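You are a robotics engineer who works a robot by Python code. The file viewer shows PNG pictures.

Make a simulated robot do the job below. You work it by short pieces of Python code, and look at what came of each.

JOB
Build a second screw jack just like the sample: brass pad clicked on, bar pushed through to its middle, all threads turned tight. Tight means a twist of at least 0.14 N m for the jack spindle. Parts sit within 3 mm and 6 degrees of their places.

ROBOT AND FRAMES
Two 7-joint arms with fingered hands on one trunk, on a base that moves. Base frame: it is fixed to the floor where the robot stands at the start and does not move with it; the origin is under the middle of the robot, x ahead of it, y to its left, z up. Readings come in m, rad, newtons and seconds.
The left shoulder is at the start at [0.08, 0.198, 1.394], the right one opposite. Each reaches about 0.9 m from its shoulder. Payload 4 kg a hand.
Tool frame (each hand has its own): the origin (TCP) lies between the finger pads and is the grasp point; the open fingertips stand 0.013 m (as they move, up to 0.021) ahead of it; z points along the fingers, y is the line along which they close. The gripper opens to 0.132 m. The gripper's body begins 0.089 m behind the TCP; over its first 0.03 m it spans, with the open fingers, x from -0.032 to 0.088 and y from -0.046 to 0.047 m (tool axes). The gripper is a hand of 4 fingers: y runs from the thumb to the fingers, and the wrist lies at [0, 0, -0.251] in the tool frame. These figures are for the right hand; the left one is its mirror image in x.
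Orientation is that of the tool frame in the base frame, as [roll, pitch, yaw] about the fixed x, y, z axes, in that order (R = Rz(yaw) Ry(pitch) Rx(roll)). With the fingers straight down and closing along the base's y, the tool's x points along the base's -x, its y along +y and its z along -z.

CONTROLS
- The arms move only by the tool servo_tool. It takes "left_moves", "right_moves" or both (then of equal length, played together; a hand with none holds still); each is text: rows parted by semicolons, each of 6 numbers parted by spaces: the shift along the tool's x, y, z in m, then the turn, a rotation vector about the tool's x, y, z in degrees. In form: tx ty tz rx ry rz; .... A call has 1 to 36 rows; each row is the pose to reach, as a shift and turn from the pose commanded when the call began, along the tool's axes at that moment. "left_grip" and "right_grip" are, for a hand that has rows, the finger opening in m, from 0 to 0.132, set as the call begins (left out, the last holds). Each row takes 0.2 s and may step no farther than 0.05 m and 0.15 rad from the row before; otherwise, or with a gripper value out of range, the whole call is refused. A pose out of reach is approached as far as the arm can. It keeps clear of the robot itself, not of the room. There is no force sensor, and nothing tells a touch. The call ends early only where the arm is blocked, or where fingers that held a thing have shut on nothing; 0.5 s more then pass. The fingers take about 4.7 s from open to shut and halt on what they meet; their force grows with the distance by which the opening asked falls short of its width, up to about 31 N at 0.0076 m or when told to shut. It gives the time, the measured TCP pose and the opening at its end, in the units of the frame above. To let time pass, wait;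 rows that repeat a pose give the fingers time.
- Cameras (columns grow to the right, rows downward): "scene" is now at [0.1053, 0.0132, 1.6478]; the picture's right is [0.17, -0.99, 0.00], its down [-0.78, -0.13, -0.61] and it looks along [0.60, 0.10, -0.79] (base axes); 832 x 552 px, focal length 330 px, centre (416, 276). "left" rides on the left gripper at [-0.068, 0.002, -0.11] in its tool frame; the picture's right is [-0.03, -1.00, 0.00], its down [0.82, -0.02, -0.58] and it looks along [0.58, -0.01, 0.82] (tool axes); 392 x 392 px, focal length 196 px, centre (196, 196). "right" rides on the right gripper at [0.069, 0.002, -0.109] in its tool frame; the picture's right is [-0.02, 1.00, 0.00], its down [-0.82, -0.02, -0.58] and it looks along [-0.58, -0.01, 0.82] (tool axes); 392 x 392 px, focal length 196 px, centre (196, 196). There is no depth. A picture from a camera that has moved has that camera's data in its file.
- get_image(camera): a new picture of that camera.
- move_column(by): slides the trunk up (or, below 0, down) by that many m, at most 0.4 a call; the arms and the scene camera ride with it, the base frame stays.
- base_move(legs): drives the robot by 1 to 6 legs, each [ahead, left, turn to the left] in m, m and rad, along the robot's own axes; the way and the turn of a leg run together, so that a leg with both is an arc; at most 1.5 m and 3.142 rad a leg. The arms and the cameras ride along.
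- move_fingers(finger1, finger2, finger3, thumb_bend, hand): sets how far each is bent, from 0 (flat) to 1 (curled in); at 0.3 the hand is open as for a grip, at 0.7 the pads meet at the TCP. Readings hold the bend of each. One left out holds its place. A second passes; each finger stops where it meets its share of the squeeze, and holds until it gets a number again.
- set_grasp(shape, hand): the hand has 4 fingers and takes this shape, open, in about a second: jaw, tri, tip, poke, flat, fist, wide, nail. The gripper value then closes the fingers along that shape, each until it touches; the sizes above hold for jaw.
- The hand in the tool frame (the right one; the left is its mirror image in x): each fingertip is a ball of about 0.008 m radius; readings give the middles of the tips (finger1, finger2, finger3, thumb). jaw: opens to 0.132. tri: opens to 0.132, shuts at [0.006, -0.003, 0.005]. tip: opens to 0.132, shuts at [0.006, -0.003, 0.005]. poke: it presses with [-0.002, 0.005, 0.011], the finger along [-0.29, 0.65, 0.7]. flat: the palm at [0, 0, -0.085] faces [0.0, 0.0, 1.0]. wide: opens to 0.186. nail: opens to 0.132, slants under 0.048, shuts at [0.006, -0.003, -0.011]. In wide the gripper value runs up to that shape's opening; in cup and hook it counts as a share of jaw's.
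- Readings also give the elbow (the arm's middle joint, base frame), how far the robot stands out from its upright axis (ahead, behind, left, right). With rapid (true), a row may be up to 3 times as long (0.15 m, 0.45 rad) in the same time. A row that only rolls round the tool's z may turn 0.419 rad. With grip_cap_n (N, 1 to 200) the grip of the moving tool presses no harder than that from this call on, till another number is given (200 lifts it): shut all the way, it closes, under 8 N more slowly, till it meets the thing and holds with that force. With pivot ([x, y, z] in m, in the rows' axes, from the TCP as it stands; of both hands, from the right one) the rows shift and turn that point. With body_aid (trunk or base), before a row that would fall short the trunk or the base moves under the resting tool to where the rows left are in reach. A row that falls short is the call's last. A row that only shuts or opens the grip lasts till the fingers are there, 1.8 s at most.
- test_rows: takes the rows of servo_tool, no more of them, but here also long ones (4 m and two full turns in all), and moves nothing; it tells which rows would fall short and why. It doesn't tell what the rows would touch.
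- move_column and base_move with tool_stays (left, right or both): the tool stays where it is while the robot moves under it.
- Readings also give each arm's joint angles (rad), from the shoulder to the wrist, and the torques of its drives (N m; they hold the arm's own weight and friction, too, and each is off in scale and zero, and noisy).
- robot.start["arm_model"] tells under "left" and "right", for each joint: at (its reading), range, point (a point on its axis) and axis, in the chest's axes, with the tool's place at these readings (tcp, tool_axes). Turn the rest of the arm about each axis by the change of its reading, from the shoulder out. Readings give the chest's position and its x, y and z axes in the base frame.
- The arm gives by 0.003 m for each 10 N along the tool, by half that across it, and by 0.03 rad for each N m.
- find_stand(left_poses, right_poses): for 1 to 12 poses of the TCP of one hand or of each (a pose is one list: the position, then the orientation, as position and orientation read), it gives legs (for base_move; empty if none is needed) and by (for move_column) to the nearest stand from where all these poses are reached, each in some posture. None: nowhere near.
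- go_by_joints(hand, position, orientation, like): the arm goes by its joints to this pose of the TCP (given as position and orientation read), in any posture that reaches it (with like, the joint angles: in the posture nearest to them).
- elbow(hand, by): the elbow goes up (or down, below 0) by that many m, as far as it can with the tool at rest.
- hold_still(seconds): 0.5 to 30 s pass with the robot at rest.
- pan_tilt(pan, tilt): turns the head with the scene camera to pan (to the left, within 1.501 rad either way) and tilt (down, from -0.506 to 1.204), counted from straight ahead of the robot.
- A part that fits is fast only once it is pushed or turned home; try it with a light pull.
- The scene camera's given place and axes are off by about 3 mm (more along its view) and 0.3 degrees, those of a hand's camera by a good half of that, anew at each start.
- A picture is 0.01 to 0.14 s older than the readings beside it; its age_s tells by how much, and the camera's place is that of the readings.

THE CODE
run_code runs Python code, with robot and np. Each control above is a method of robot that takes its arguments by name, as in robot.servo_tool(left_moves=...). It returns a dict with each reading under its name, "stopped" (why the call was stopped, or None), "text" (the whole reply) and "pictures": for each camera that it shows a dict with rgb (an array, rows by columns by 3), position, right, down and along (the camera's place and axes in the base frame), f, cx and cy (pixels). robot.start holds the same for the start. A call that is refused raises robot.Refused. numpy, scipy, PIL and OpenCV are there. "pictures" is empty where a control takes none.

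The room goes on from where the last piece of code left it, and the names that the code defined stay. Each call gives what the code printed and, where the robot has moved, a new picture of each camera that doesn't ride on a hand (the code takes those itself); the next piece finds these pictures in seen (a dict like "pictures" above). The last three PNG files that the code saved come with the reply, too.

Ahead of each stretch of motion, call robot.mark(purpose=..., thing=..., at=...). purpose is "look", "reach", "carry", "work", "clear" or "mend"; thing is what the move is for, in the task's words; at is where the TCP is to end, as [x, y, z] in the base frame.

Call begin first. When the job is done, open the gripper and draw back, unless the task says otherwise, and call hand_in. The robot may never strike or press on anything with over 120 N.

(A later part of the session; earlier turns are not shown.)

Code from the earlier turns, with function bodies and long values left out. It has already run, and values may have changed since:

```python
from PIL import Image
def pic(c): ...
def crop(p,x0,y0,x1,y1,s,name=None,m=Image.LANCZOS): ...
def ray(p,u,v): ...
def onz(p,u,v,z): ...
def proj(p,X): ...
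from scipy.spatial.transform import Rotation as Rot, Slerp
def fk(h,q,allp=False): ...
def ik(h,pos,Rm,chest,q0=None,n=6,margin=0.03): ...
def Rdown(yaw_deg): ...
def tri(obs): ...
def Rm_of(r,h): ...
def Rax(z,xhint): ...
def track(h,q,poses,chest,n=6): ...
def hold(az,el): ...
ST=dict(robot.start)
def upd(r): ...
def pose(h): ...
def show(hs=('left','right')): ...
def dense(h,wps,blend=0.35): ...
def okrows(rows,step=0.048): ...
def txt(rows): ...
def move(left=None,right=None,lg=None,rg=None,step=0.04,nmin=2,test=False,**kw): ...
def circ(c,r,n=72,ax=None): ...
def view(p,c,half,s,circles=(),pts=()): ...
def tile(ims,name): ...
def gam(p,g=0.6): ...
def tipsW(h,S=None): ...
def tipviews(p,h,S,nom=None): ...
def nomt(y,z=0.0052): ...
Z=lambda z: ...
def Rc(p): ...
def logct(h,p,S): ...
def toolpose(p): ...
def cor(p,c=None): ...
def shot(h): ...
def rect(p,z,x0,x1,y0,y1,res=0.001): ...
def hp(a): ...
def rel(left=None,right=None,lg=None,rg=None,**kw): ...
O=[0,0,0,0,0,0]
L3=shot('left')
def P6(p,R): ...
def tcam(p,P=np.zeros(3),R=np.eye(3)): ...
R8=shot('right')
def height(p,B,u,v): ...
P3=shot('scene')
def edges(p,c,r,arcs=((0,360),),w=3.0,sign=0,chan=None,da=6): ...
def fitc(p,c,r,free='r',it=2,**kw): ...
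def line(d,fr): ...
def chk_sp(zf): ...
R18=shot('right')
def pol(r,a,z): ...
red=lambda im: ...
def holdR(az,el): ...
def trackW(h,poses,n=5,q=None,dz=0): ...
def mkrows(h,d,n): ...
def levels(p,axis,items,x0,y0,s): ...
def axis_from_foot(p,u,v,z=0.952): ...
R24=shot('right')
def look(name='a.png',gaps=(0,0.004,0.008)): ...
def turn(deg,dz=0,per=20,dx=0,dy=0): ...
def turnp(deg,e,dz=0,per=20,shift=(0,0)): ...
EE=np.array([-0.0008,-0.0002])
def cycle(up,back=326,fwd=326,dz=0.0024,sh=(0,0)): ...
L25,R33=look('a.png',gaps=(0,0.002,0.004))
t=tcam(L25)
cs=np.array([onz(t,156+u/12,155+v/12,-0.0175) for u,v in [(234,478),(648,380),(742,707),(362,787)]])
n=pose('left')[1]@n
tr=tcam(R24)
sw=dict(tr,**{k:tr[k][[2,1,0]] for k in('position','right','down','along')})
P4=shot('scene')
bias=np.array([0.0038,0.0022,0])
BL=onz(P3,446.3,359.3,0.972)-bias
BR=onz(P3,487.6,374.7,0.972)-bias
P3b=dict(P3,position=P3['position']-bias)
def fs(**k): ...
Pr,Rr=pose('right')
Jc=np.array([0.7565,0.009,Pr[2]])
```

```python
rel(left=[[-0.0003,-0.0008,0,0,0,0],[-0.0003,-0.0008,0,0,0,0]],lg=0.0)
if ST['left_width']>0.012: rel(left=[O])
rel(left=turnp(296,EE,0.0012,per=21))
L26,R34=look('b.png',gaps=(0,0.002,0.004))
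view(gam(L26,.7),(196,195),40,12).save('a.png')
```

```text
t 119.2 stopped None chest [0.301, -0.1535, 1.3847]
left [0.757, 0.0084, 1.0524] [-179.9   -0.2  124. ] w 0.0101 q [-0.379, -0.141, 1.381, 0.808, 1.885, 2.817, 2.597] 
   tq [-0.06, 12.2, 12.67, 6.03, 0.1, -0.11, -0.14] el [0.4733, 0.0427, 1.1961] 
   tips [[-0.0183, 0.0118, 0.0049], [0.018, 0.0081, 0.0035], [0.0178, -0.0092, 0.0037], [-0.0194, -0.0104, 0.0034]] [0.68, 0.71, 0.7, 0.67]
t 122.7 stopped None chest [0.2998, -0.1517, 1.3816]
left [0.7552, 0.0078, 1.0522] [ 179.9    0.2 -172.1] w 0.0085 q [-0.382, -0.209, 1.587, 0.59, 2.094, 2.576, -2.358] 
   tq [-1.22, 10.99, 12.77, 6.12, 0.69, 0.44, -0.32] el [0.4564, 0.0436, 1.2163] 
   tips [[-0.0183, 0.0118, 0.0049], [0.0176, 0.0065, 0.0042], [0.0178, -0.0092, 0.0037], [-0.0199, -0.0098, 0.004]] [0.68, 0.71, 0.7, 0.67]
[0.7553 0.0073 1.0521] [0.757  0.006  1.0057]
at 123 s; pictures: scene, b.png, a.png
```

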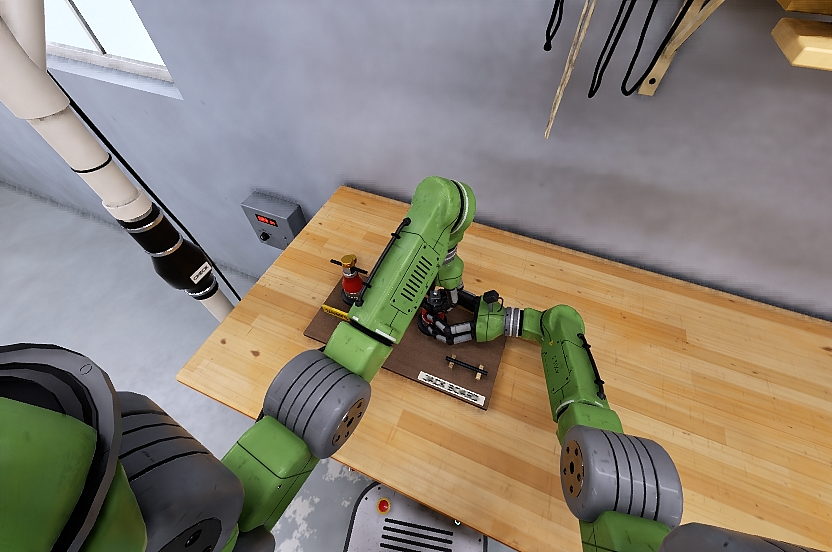

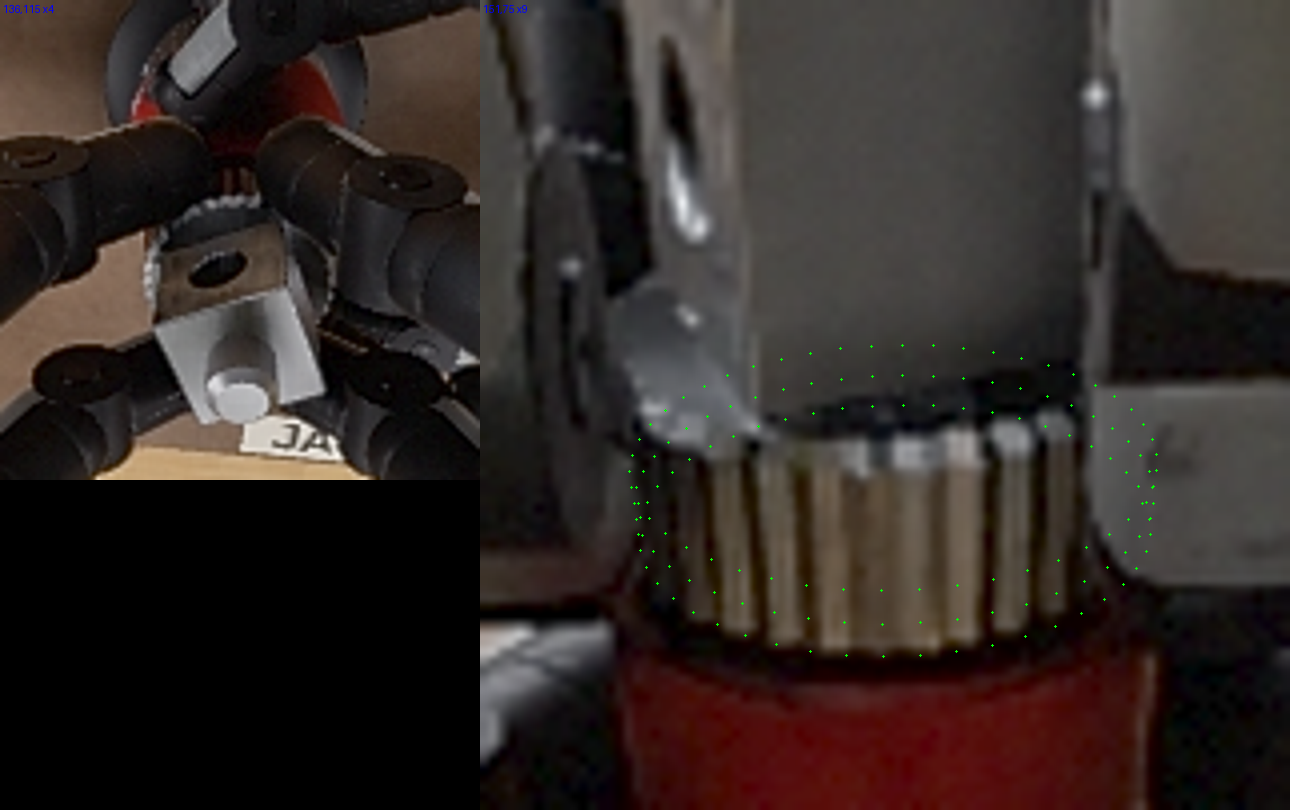

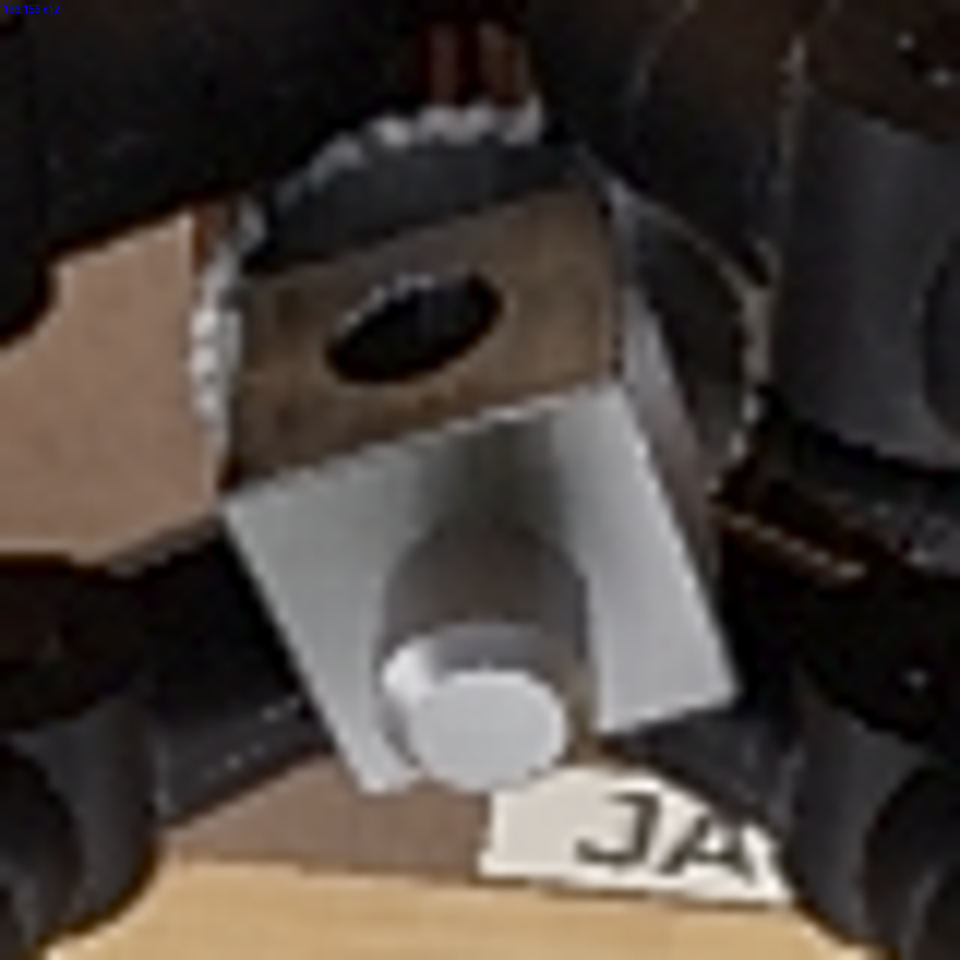

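```python
robot.mark(purpose='clear',thing='jack spindle',at=[0.80,0.014,1.095])
rel(left=[[0,0,-0.0005,0,0,0]]*2,lg=0.04)
Lw=[((0.760,0.009,1.085),Rdown(188)),((0.815,0.02,1.10),Rdown(198)),((0.875,0.14,1.08),Rdown(230)),((0.865,0.27,1.03),Rdown(256)),((0.853,0.295,1.0),Rdown(260))]
Pr,Rr=pose('right');Jc=np.array([0.7565,0.009,Pr[2]]);Q=Rot.from_euler('z',12,degrees=True).as_matrix()
Rw=[(Jc+Q@(Pr-Jc)+[0.022,0.012,0],Q@Rr)]
n=17;LR=mkrows('left',dense('left',Lw),n);RR=np.vstack([np.zeros((6,6)),mkrows('right',dense('right',Rw),n-6)]);print(okrows(LR))
tt=robot.test_rows(left_moves=txt(LR),right_moves=txt(RR))['text'];print(tt)
if tt.startswith('every') and ST['left_width']>0.03:
    robot.mark(purpose='reach',thing='brass pad',at=[0.853,0.295,0.955])
    rel(left=LR,right=RR)
    L27=shot('left');R35=shot('right')
    crop(gam(L27,.8),0,0,392,392,2.5,'l.png');crop(gam(R35,.8),0,0,392,392,2.5,'r.png')
```

```text
t 123.8 stopped None chest [0.2995, -0.1518, 1.3817]
left [0.7545, 0.0075, 1.0529] [ 180.     0.1 -171.9] w 0.0403 q [-0.382, -0.211, 1.592, 0.588, 2.094, 2.581, -2.36] 
   tq [-0.35, 11.63, 12.12, 5.48, 0.0, -0.08, -0.11] el [0.4579, 0.0418, 1.2204] 
   tips [[-0.0183, 0.029, 0.0046], [0.0182, 0.0282, 0.0051], [0.018, -0.0274, 0.0043], [-0.0189, -0.0285, 0.006]] [0.58, 0.58, 0.58, 0.58]
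True
every row is in reach
left fingertips at the last pose, as now bent (base frame): [[0.829, 0.317, 0.995], [0.824, 0.282, 0.995], [0.879, 0.272, 0.995], [0.885, 0.308, 0.995]]
right fingertips at the last pose, as now bent (base frame): [[0.797, 0.034, 1.021], [0.806, 0.03, 0.985], [0.753, 0.008, 0.985], [0.758, 0.018, 1.021]]
t 127.9 stopped None chest [0.301, -0.1524, 1.3828]
left [0.8549, 0.2951, 1.0003] [ 179.9    0.  -100.2] w 0.0399 q [0.157, 0.663, 0.545, 0.569, 2.351, 2.224, -1.388] 
   tq [-1.04, 18.65, 12.24, 5.43, -0.01, -0.1, -0.09] el [0.5738, 0.1688, 1.2233] 
   tips [[-0.0184, 0.0278, 0.0045], [0.0182, 0.0282, 0.0051], [0.018, -0.0274, 0.0043], [-0.0193, -0.0278, 0.0053]] [0.58, 0.58, 0.58, 0.58]
right [0.7775, 0.018, 1.0044] [178.8 -79.3 113.2] w 0.0338 q [0.016, 0.056, 1.148, 0.023, 2.009, -1.995, 0.29] 
   tq [0.36, 12.76, 12.79, 5.88, 1.11, 1.29, -0.1] el [0.5982, -0.2791, 1.191] 
   tips [[0.0177, 0.021, 0.0053], [-0.0183, 0.0276, 0.0041], [-0.0177, -0.0284, 0.0048], [0.0192, -0.0211, 0.0057]] [0.62, 0.58, 0.57, 0.61]
at 128 s; pictures: scene, l.png, r.png
```

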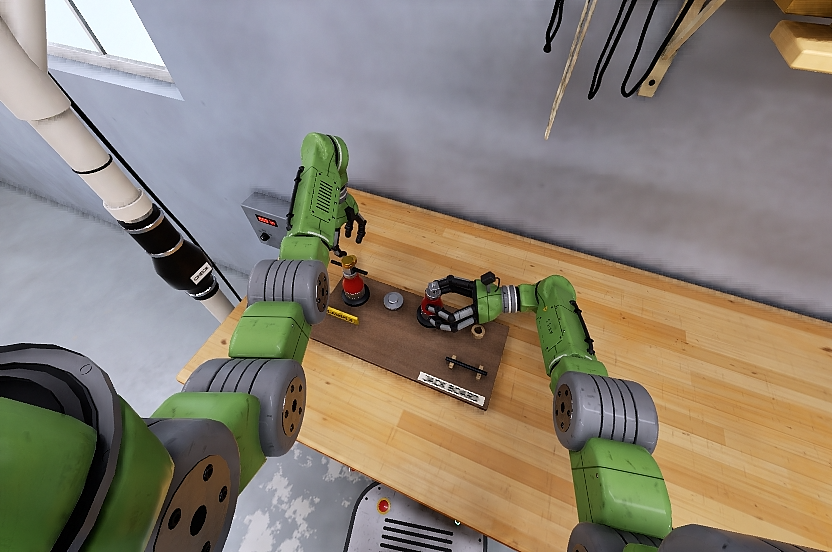

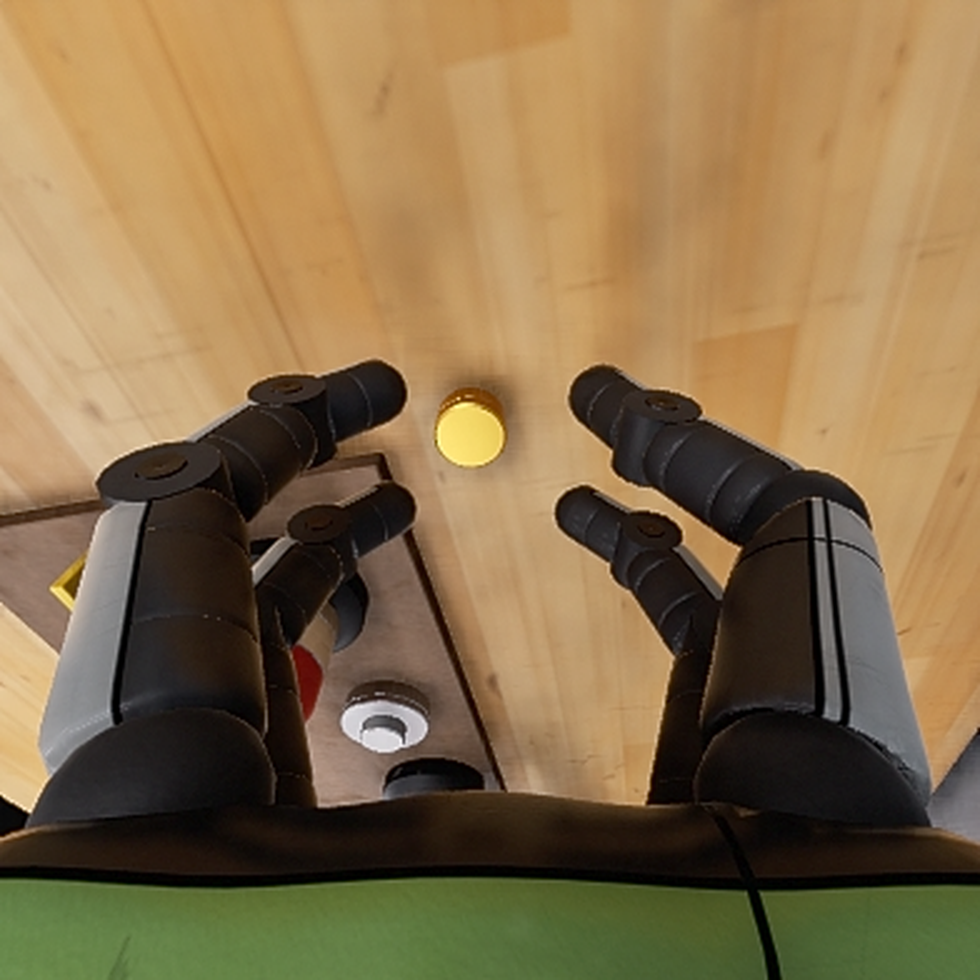

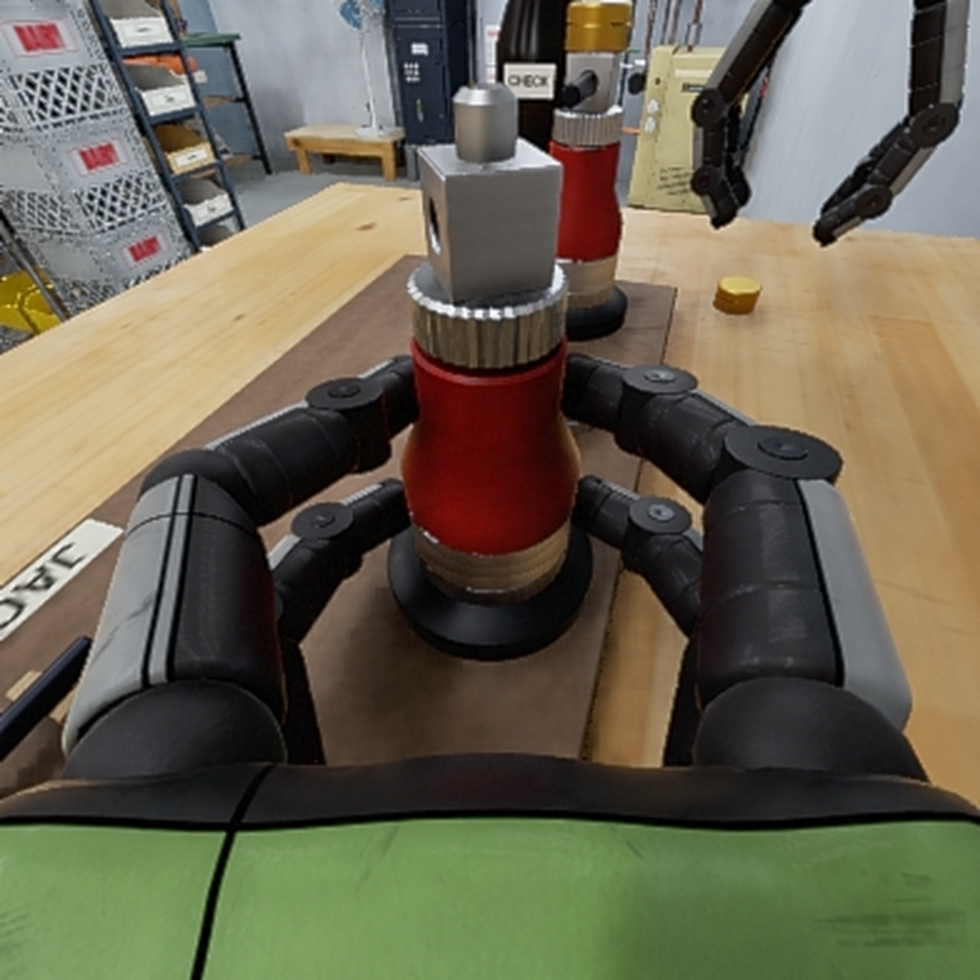

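```python
t=tcam(L27);print(toolpose(L27)[0]);zp=0.5*(toolpose(L27)[0][2]+ST['left_position'][2])-0.955
yel=lambda im:(im[...,0]+im[...,1])/2
c,r_=fitc(t,onz(t,470/2.5,433/2.5,zp),0.0125,sign=-1,chan=yel)
print('tri',tri([(L27,*proj(t,c)),(R35,738/2.5,286/2.5)]))
v0=view(gam(t,.9),c,25,11,[(c,r_)])
d=[c[0]-0.0185,c[1],zp-0.001];print(d)
rel(left=line(d,(0.2,0.55,0.85,1)),lg=0.034)
L28=shot('left');t=tcam(L28);print(toolpose(L28)[0])
c2,r2=fitc(t,[0.0185,0,0.001],0.0125,sign=-1,chan=yel,w=4)
tile([v0,view(gam(t,.9),c2,45,7,[(c2,r2)])],'a.png')
```

```text
[0.8537 0.2928 1.    ]
fit [16.83  5.85 45.14] r 12.16 res 0.20
tri (array([0.8452, 0.277 , 0.952 ]), [array([ 0.6 , -0.04]), array([-0.35, -0.09])])
[np.float64(-0.0016678075922861336), np.float64(0.005853666307785176), np.float64(0.044144329717040964)]
t 129.0 stopped None chest [0.3009, -0.1522, 1.3828]
left [0.8482, 0.2975, 0.9562] [ 179.8    0.  -100.2] w 0.0339 q [0.166, 0.651, 0.452, 0.595, 2.426, 2.096, -1.321] 
   tq [-0.6, 17.93, 12.47, 6.29, 0.03, -0.07, -0.17] el [0.5667, 0.1714, 1.2044] 
   tips [[-0.0183, 0.025, 0.0055], [0.0181, 0.0238, 0.0053], [0.018, -0.025, 0.0059], [-0.0196, -0.0249, 0.0055]] [0.6, 0.6, 0.6, 0.6]
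[0.8475 0.2948 0.9552]
fit [18.77 -0.91  1.  ] r 12.05 res 0.11
at 129 s; pictures: scene, a.png
```

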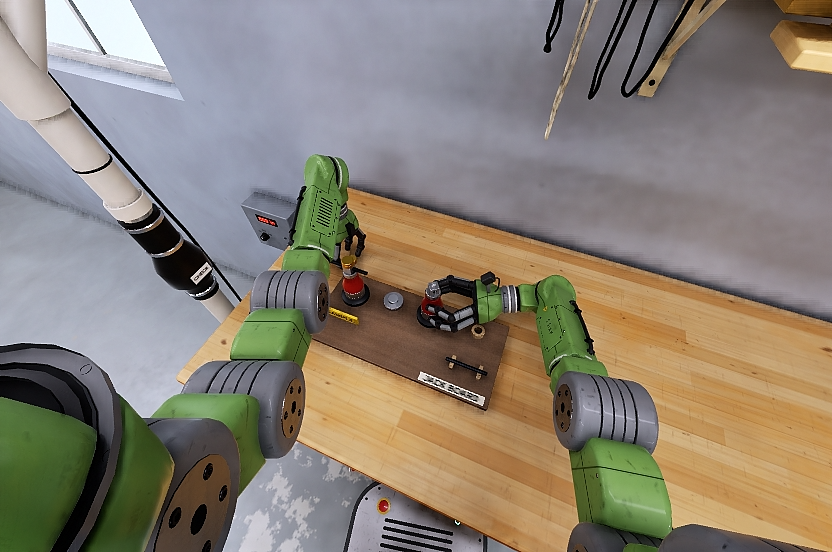

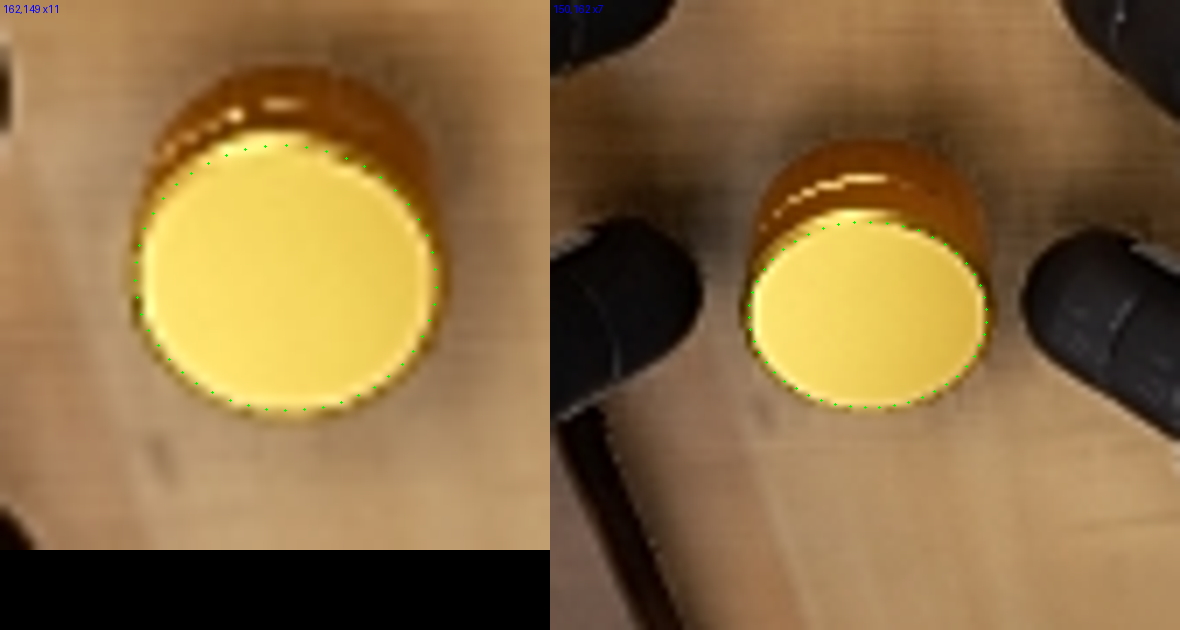

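```python
rel(left=[[-0.0002,-0.0007,0.0008,0,0,0]]*3,lg=0.0,grip_cap_n=16)
L29=shot('left')
robot.mark(purpose='carry',thing='brass pad',at=[0.77,0.036,1.085])
rel(left=[[0,0,-z,0,0,0] for z in (0.003,0.008,0.014)])
L30=shot('left');R36=shot('right')
tile([view(gam(p,.8),(196,185),45,5) for p in (L29,L30)]+[view(gam(R36,.8),(297,105),25,9)],'a.png')
```

```text
t 130.1 stopped None chest [0.3009, -0.1522, 1.3828]
left [0.8494, 0.2978, 0.955] [ 179.9    0.  -100.2] w 0.0147 q [0.166, 0.656, 0.445, 0.592, 2.429, 2.089, -1.316] 
   tq [-0.56, 18.49, 12.23, 5.7, -0.09, -0.1, -0.11] el [0.568, 0.1696, 1.2101] 
   tips [[-0.0172, 0.0133, 0.0047], [0.0179, 0.0209, 0.0052], [0.0174, -0.0191, 0.0047], [-0.019, -0.0125, 0.0047]] [0.67, 0.62, 0.63, 0.67]
t 131.3 stopped None chest [0.3008, -0.1522, 1.3828]
left [0.8503, 0.2965, 0.9701] [ 179.9    0.  -100.2] w 0.0042 q [0.164, 0.644, 0.489, 0.595, 2.4, 2.142, -1.344] 
   tq [-0.46, 19.0, 12.36, 5.61, -0.1, 0.0, -0.15] el [0.566, 0.169, 1.2093] 
   tips [[-0.0181, 0.0067, 0.0066], [0.0177, 0.0194, 0.0046], [0.0179, -0.019, 0.0049], [-0.0192, -0.0056, 0.0047]] [0.7, 0.63, 0.63, 0.7]
at 131 s; pictures: scene, a.png
```

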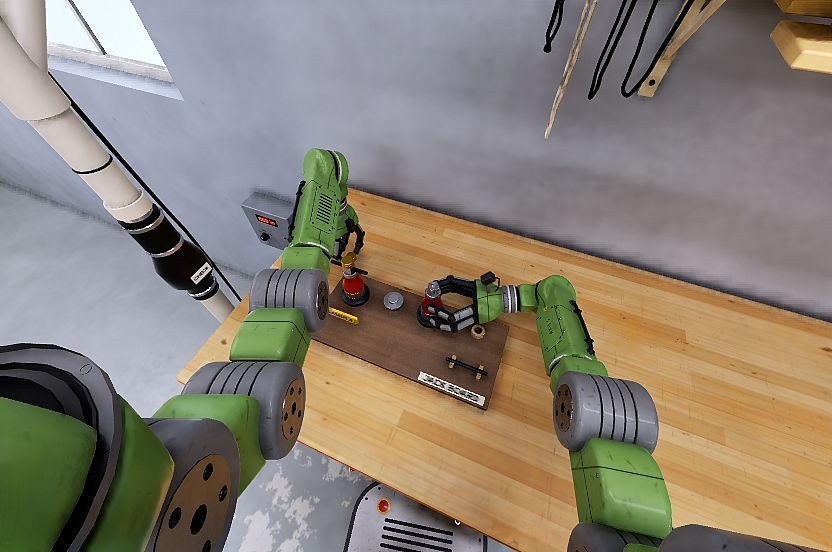

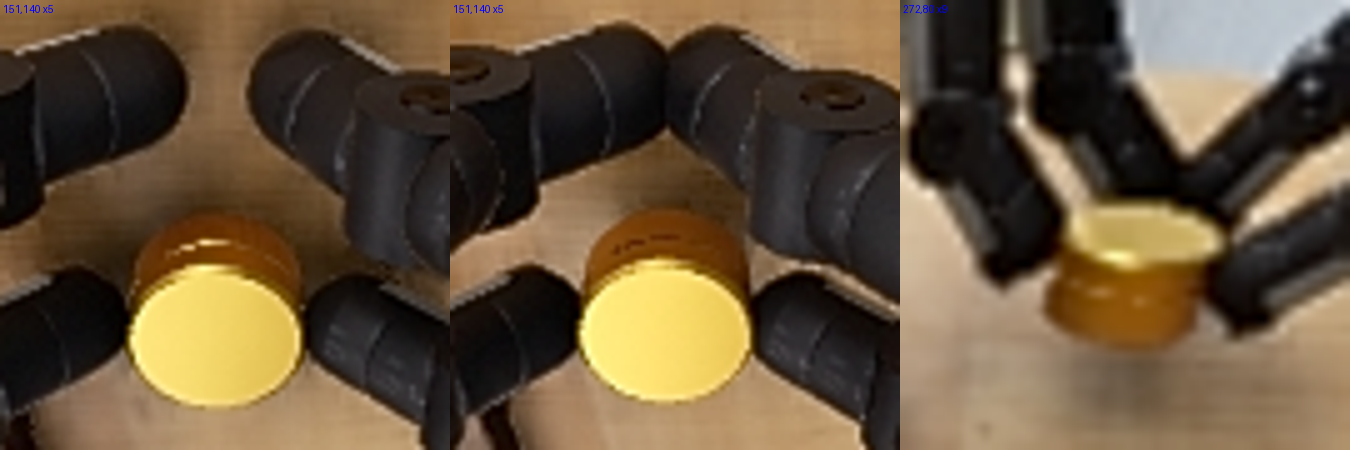

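```python
A=axis_from_foot(R35,488/2.5,660/2.5);print(A,toolpose(R35)[0],height(R35,A,485/2.5,88/2.5),height(R35,A,487/2.5,153/2.5))
Lw=[((0.865,0.27,1.03),Rdown(264)),((0.875,0.15,1.085),Rdown(282)),((0.815,0.06,1.105),Rdown(296)),((0.7675,0.037,1.102),Rdown(300))]
tt=move(left=Lw,test=True)['text']
if tt.startswith('every'):
    move(left=Lw,step=0.035)
    L31=shot('left');R37=shot('right');print(toolpose(L31)[0],toolpose(R37)[0])
    view(gam(L31,.7),(196,185),45,10).save('a.png');crop(gam(R37,.8),126,0,266,110,8,'b.png',Image.BICUBIC)
```

```text
[0.7746 0.0179 0.952 ] [0.7783 0.0168 1.0036] [0.7786 0.0195 1.0792] [0.7786 0.0195 1.0708]
13 rows: every row is in reach
left fingertips at the last pose, as now bent (base frame): [[0.752, 0.05, 1.095], [0.759, 0.012, 1.096], [0.793, 0.032, 1.096], [0.762, 0.057, 1.096]]
14 rows
t 134.6 stopped None chest [0.301, -0.1529, 1.3873]
left [0.7658, 0.0386, 1.1] [180.    0.1 -60.1] w 0.0076 q [-0.309, -0.098, 1.6, 0.548, 1.883, 2.82, -0.689] 
   tq [0.07, 12.18, 12.37, 5.45, -0.01, 0.0, -0.14] el [0.4766, 0.0502, 1.2438] 
   tips [[-0.0186, 0.0065, 0.0058], [0.0177, 0.0194, 0.0046], [0.0179, -0.019, 0.0049], [-0.0186, -0.0057, 0.0048]] [0.71, 0.63, 0.63, 0.7]
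[0.7654 0.0364 1.1011] [0.7782 0.017  1.0037]
at 135 s; pictures: scene, a.png, b.png
```

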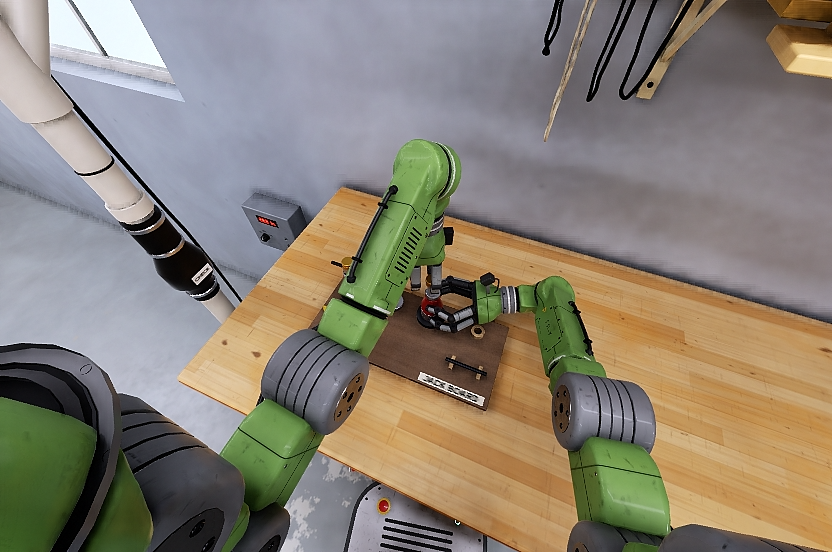

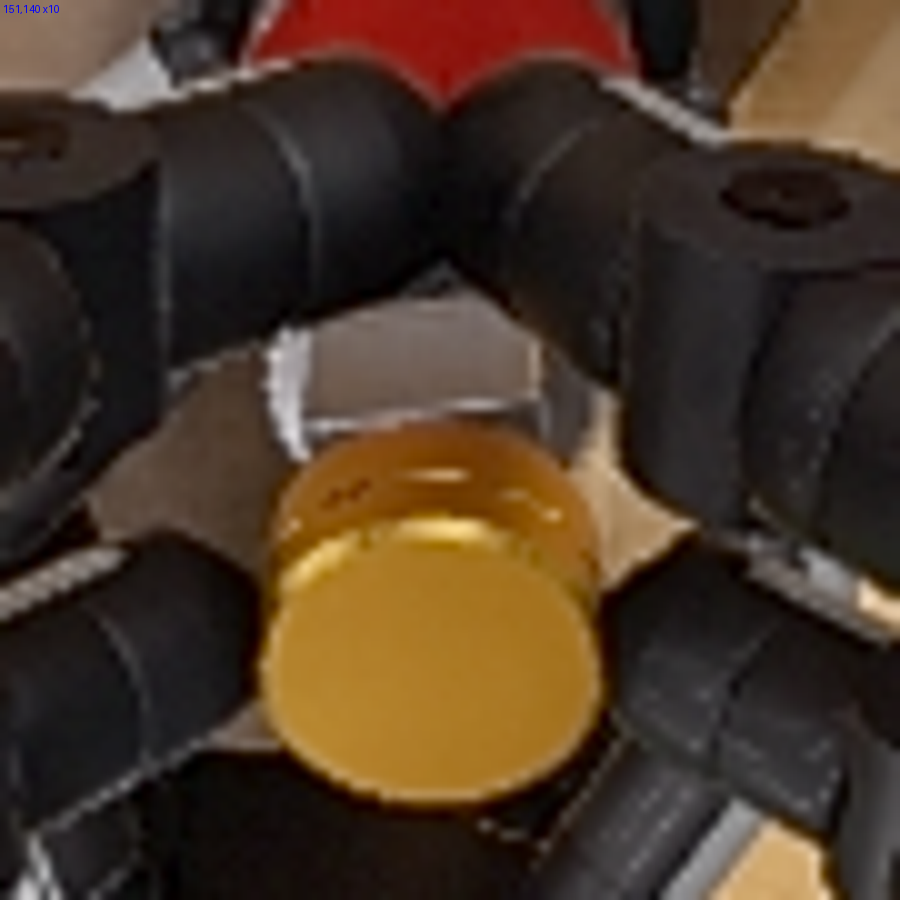

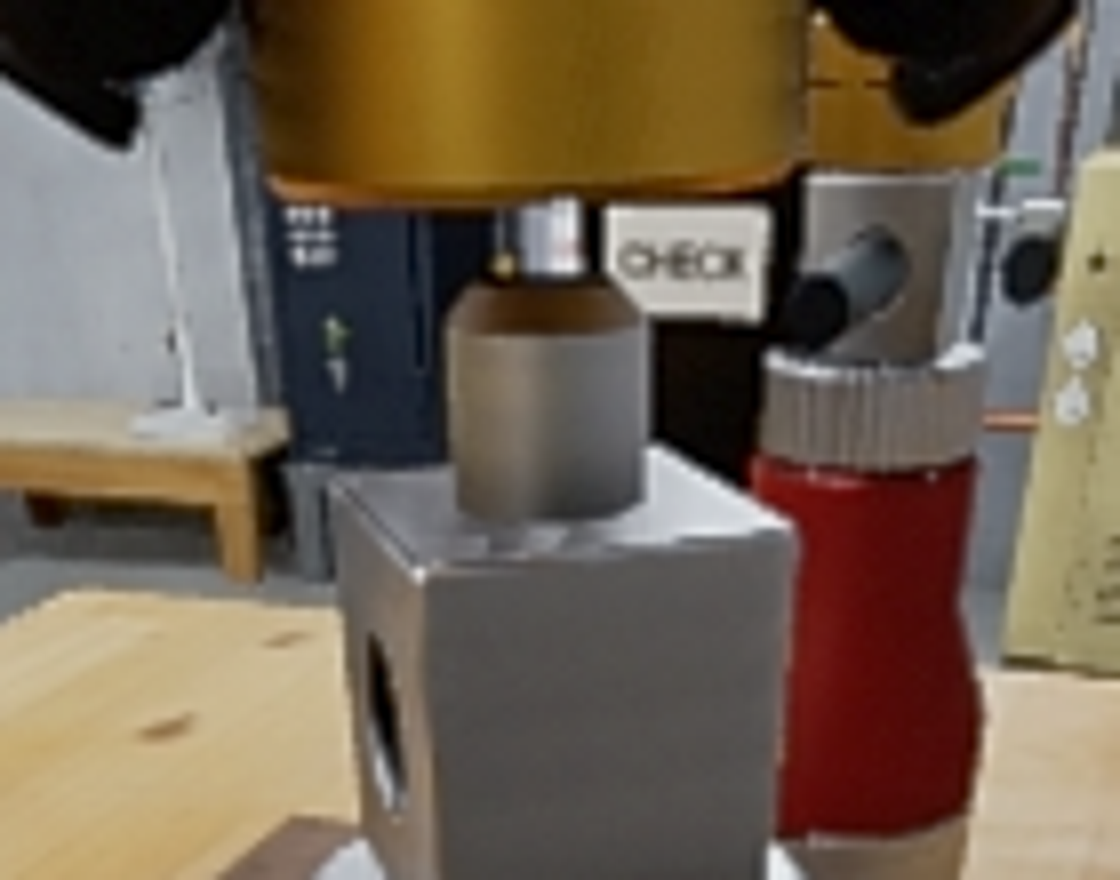

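```python
t=tcam(L31)
for zh in (0.029,0.031):
    a,b=onz(t,151+30.1,140+42.1,zh),onz(t,151+54.1,140+39.5,zh);d=(b-a)/np.linalg.norm(b-a);print(zh,np.linalg.norm(b-a),(a+b)/2+0.0099*np.array([-d[1],d[0],0]),np.degrees(np.arctan2(d[0],-d[1])))
for zt in (0.0,0.0015,0.003):
    a,b=onz(t,151+25.8,140+67.0,zt+0.001),onz(t,151+60.3,140+67.5,zt+0.001);rr=np.linalg.norm(a-b)/2
    far=onz(t,151+43,140+80.6,zt+0.0005);nb=onz(t,151+43.7,140+42.1,zt+0.0145)
    print(zt,'r',rr,'y',(a+b)[1]/2,'x top',far[0]-rr,'x bottom',nb[0]+0.0125)
q=R37;Pn=np.array([0.7765,0.0195,0])
for n_,u,v in [('pad bottom',533,188),('pin top',546,286),('head top',552,495)]: print(n_,height(q,Pn,126+u/8,v/8))
o,d=ray(q,126+262/8,170/8);o,d2=ray(q,126+803/8,155/8);print('pad r',np.linalg.norm((Pn-o)[:2])*np.sin(np.arccos(d@d2)/2))
```

```text
0.029 0.019676237377136262 [ 0.0231 -0.0003  0.029 ] -8.671316782802254
0.031 0.019963170662173308 [ 0.0243 -0.0003  0.031 ] -8.671316782802215
0.0 r 0.012264236336692503 y 5.438903209591898e-05 x top 0.018440237035564452 x bottom 0.018228049271903263
0.0015 r 0.012432780581484022 y 4.221667599129536e-05 x top 0.01964083225020839 x bottom 0.01913544170339167
0.003 r 0.01260132482627554 y 3.004431988667261e-05 x top 0.020841427464852312 x bottom 0.02004283413488008
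pad bottom [0.7779 0.0201 1.0827]
pin top [0.7783 0.0202 1.0791]
head top [0.7784 0.0203 1.0706]
pad r 0.012463109049260119
at 135 s; pictures: none, as the robot has not moved
```

```python
rel(left=[[0.0025,-0.0003,0.0007,0,0,0],[0.0038,-0.0005,0.002,0,0,0]])
def padlook():
    l=shot('left');p=shot('right');print(toolpose(l)[0],toolpose(p)[0])
    tile([view(gam(l,.7),(196,195),30,9),crop(gam(p,.8),136,0,256,150,5,None,Image.BICUBIC)],'a.png');return l,p
L32,R38=padlook()
```

```text
t 137.6 stopped None chest [0.3009, -0.153, 1.3872]
left [0.7696, 0.0351, 1.099] [179.9   0.2 -60.1] w 0.0077 q [-0.318, -0.082, 1.58, 0.552, 1.885, 2.817, -0.679] 
   tq [-0.52, 12.22, 12.52, 5.92, 0.03, -0.14, -0.11] el [0.4792, 0.0482, 1.2443] 
   tips [[-0.0186, 0.0065, 0.0058], [0.0177, 0.0194, 0.0046], [0.0179, -0.019, 0.0049], [-0.0186, -0.0057, 0.0048]] [0.71, 0.63, 0.63, 0.71]
[0.7675 0.0323 1.099 ] [0.7782 0.0169 1.0038]
at 138 s; pictures: scene, a.png
```

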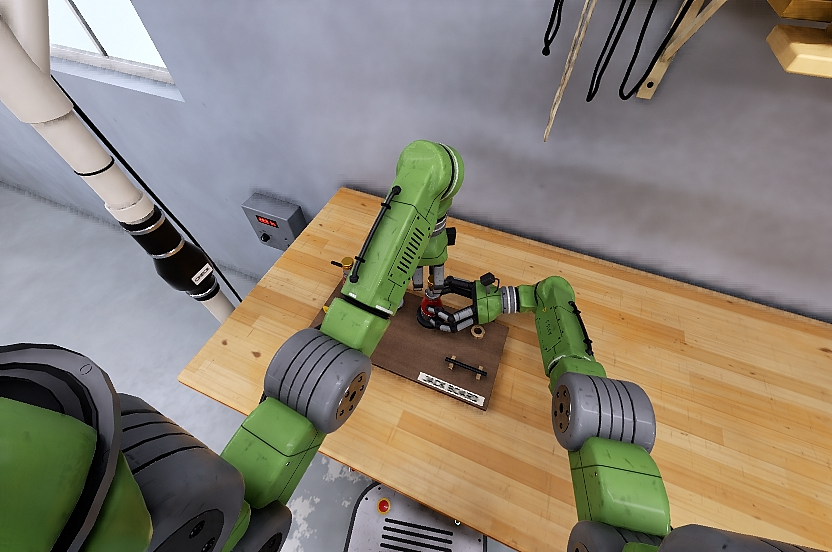

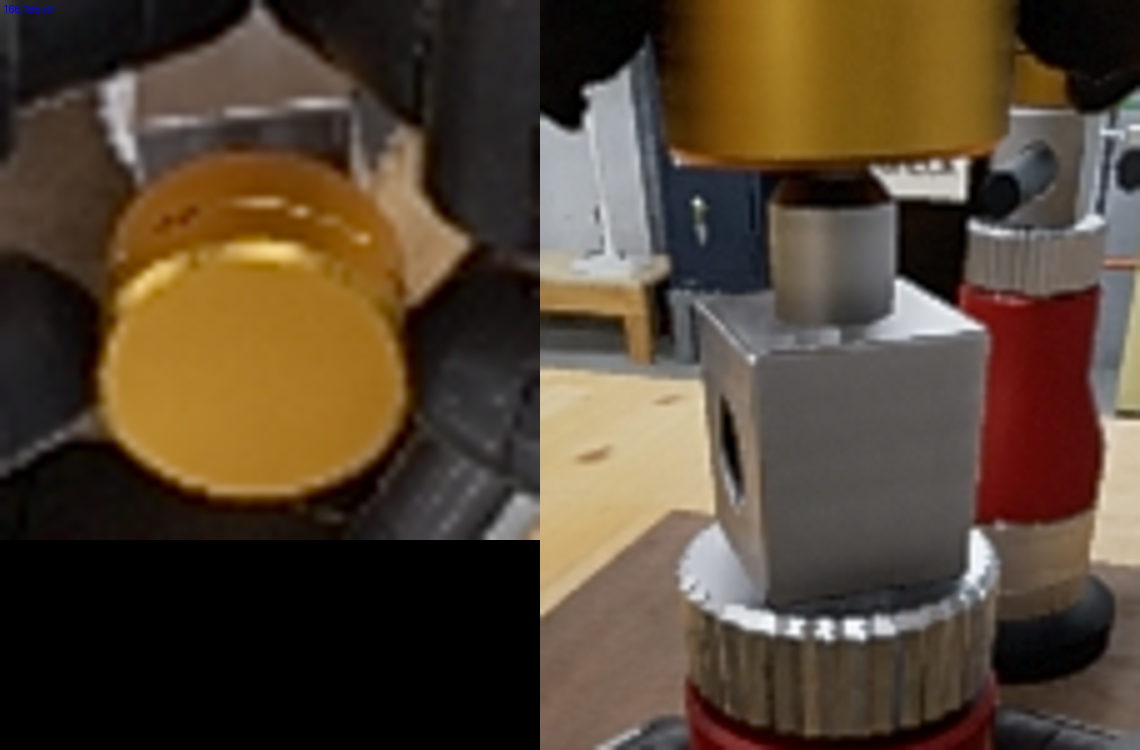

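```python
t=tcam(L32);zh=0.028
a,b=onz(t,166+133/9,165+123/9,zh),onz(t,166+353/9,165+99/9,zh);d=(b-a)/np.linalg.norm(b-a);print(np.linalg.norm(b-a),(a+b)/2+0.0099*np.array([-d[1],d[0],0]))
robot.mark(purpose='work',thing='brass pad: click onto the spindle',at=[0.769,0.034,1.086])
rel(left=[[0,0.0002,z,0,0,0] for z in (0.003,0.006,0.009,0.011)])
L33,R39=padlook()
```

```text
0.019660696842247593 [ 0.0193 -0.0001  0.028 ]
t 139.2 stopped None chest [0.3007, -0.153, 1.3873]
left [0.7691, 0.0355, 1.0888] [179.9   0.1 -60.1] w 0.0073 q [-0.316, -0.089, 1.534, 0.597, 1.906, 2.796, -0.661] 
   tq [0.16, 11.52, 11.76, 5.25, -0.15, -0.22, -0.14] el [0.481, 0.0485, 1.235] 
   tips [[-0.0186, 0.0065, 0.0058], [0.0177, 0.0194, 0.0046], [0.0179, -0.019, 0.0049], [-0.0186, -0.0057, 0.0048]] [0.71, 0.63, 0.63, 0.7]
[0.768  0.0328 1.0892] [0.7784 0.017  1.0038]
at 140 s; pictures: scene, a.png
```

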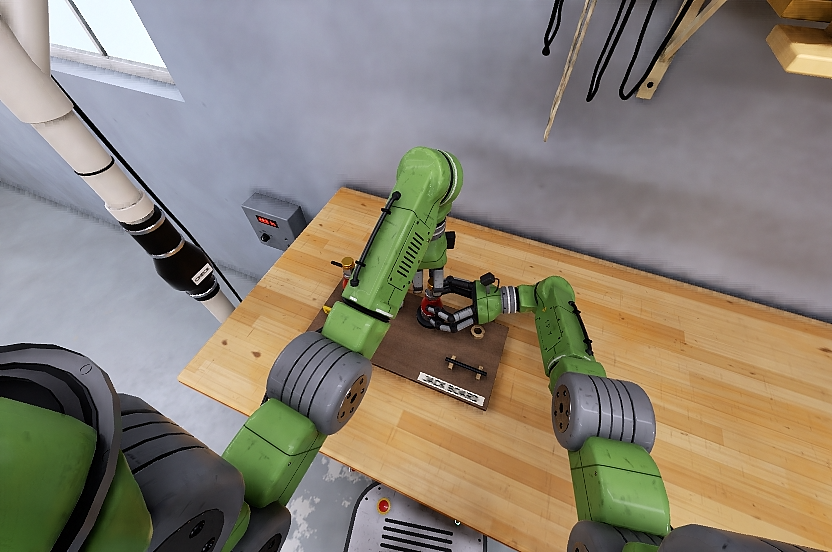

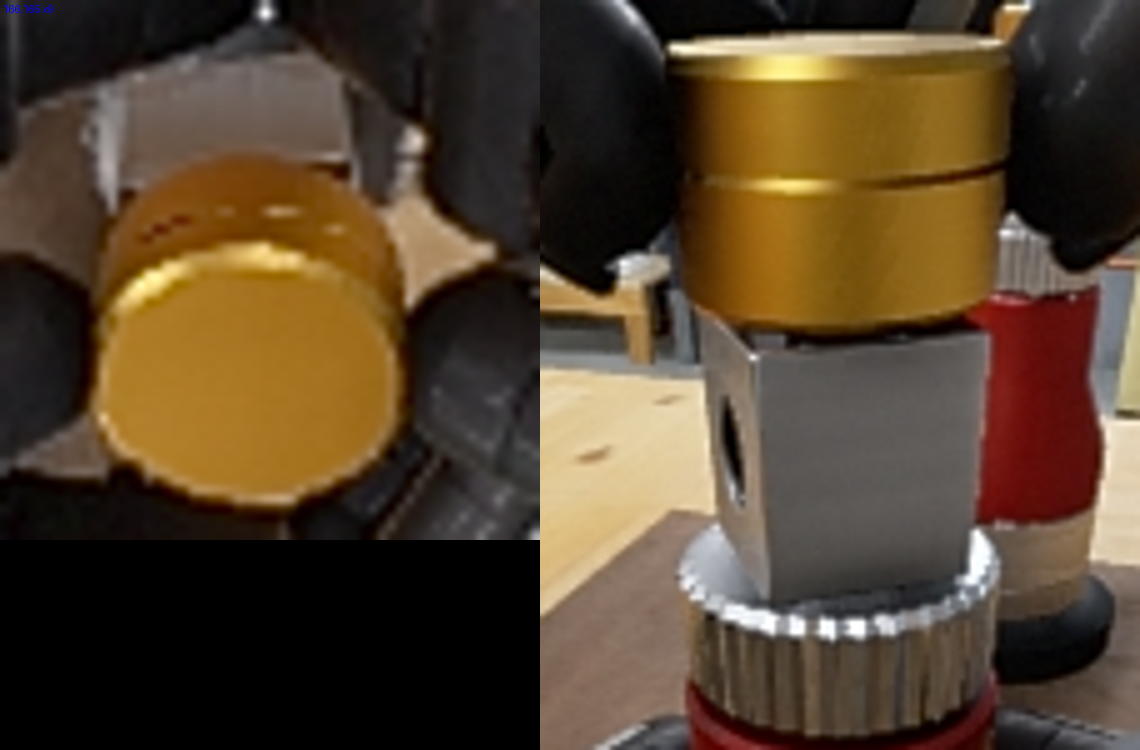

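```python
rel(left=[[0,0.0002,z,0,0,0] for z in (0.0,0.001,0.003,0.005,0.007)],lg=0.0,grip_cap_n=30)
L34,R40=padlook()
```

```text
t 143.0 stopped None chest [0.3006, -0.153, 1.3872]
left [0.768, 0.0346, 1.0828] [179.9   0.1 -60.1] w 0.0074 q [-0.314, -0.096, 1.508, 0.628, 1.92, 2.782, -0.649] 
   tq [-0.2, 10.62, 11.16, 4.88, -0.16, -0.19, -0.1] el [0.4791, 0.0509, 1.2286] 
   tips [[-0.0186, 0.0065, 0.0058], [0.0177, 0.0194, 0.0046], [0.0179, -0.019, 0.0049], [-0.0186, -0.0057, 0.0048]] [0.71, 0.63, 0.64, 0.7]
[0.7674 0.0346 1.0828] [0.7783 0.017  1.0038]
at 143 s; pictures: scene, a.png
```

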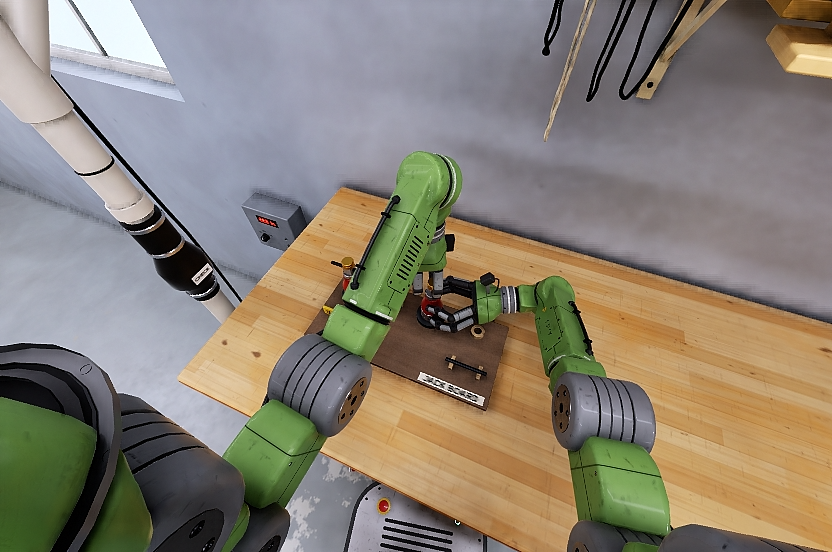

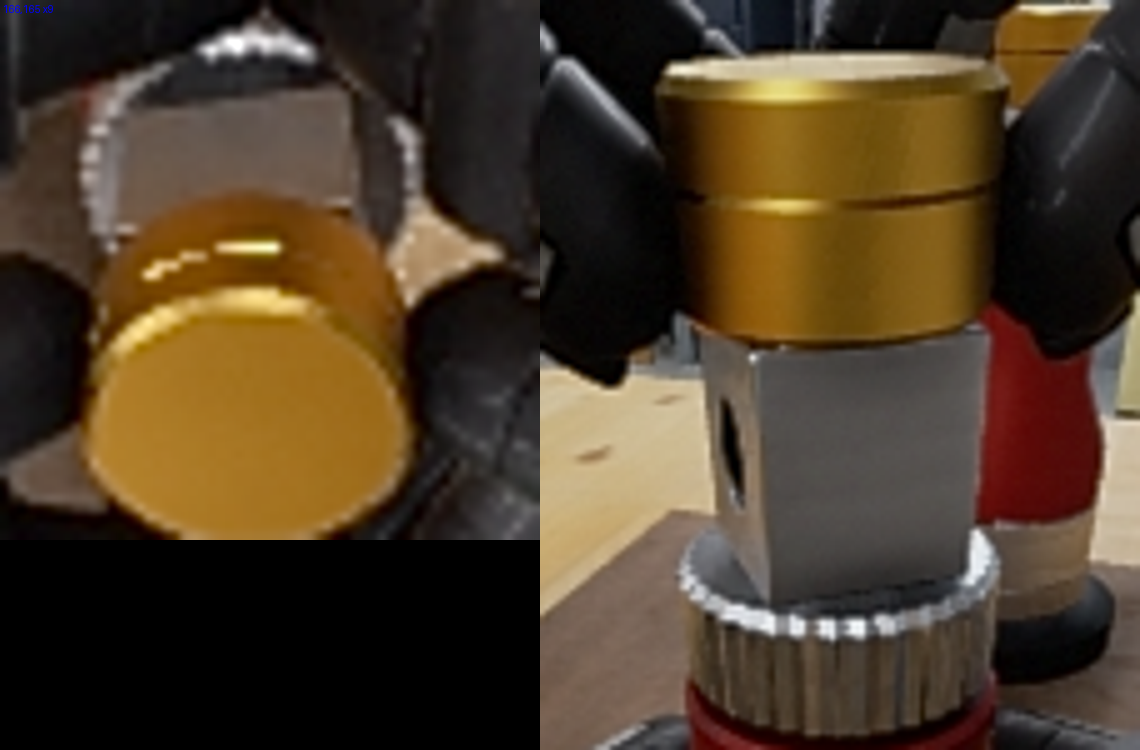

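```python
rel(left=[[0,0,-z,0,0,0] for z in (0.002,0.004,0.0055)])
L35,R41=padlook()
```

```text
t 146.1 stopped None chest [0.3012, -0.1528, 1.3872]
left [0.7686, 0.0341, 1.0858] [179.9   0.2 -60.1] w 0.0073 q [-0.318, -0.096, 1.527, 0.609, 1.909, 2.791, -0.656] 
   tq [-0.53, 12.79, 12.96, 5.57, -0.14, -0.02, -0.18] el [0.4797, 0.0538, 1.2328] 
   tips [[-0.0186, 0.0065, 0.0058], [0.0177, 0.0194, 0.0046], [0.0179, -0.019, 0.0049], [-0.0186, -0.0057, 0.0048]] [0.71, 0.63, 0.63, 0.7]
[0.7672 0.0329 1.0864] [0.7785 0.0171 1.0039]
at 146 s; pictures: scene, a.png
```

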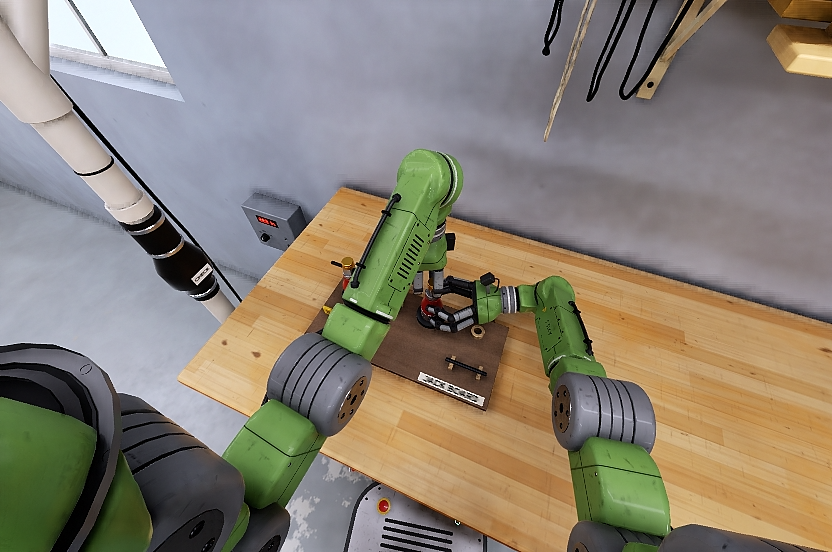

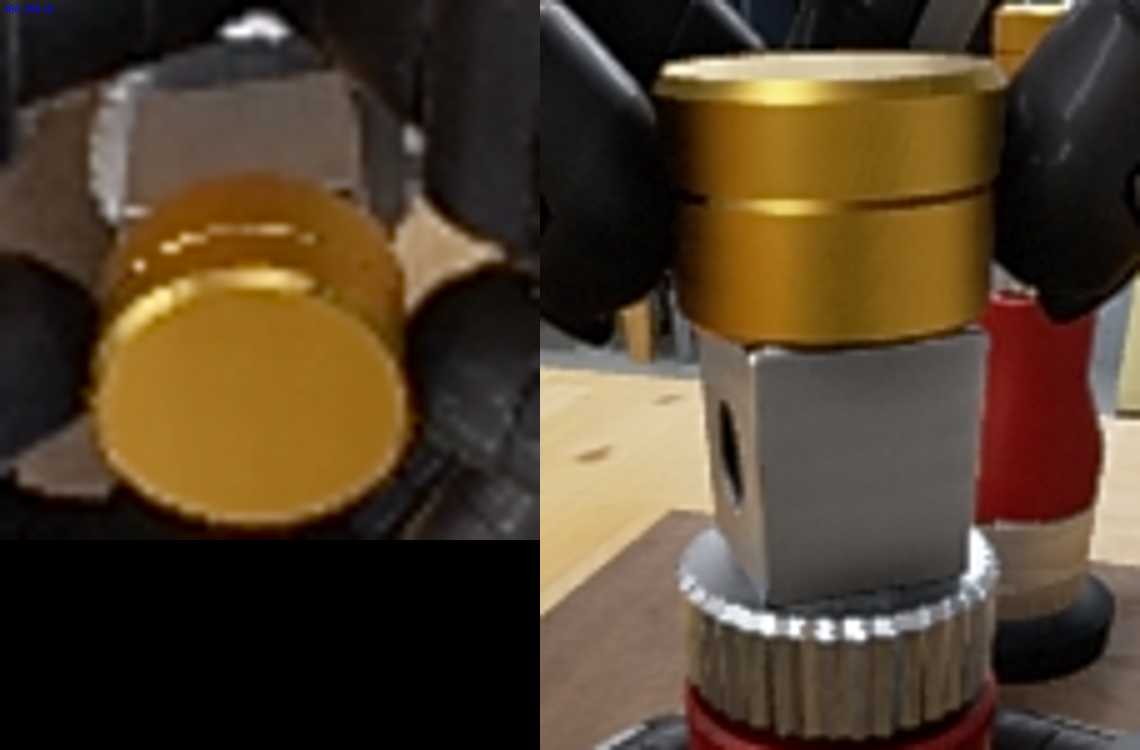

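```python
rel(left=[[0,0,-z,0,0,0] for z in (0.005,0.011,0.016,0.017)],lg=0.0)
L36,R42=padlook()
```

```text
t 149.5 stopped None chest [0.3011, -0.1528, 1.3872]
left [0.7672, 0.035, 1.1053] [180.    0.1 -60.1] w 0.0062 q [-0.318, -0.079, 1.599, 0.532, 1.876, 2.827, -0.689] 
   tq [-0.64, 11.78, 11.8, 4.96, -0.11, -0.09, -0.07] el [0.4806, 0.0519, 1.2477] 
   tips [[-0.0186, 0.0065, 0.0058], [0.0178, 0.0157, 0.0039], [0.0178, -0.0157, 0.0041], [-0.0186, -0.0057, 0.0048]] [0.71, 0.66, 0.66, 0.7]
[0.7673 0.0323 1.1043] [0.7786 0.0172 1.0038]
at 150 s; pictures: scene, a.png
```

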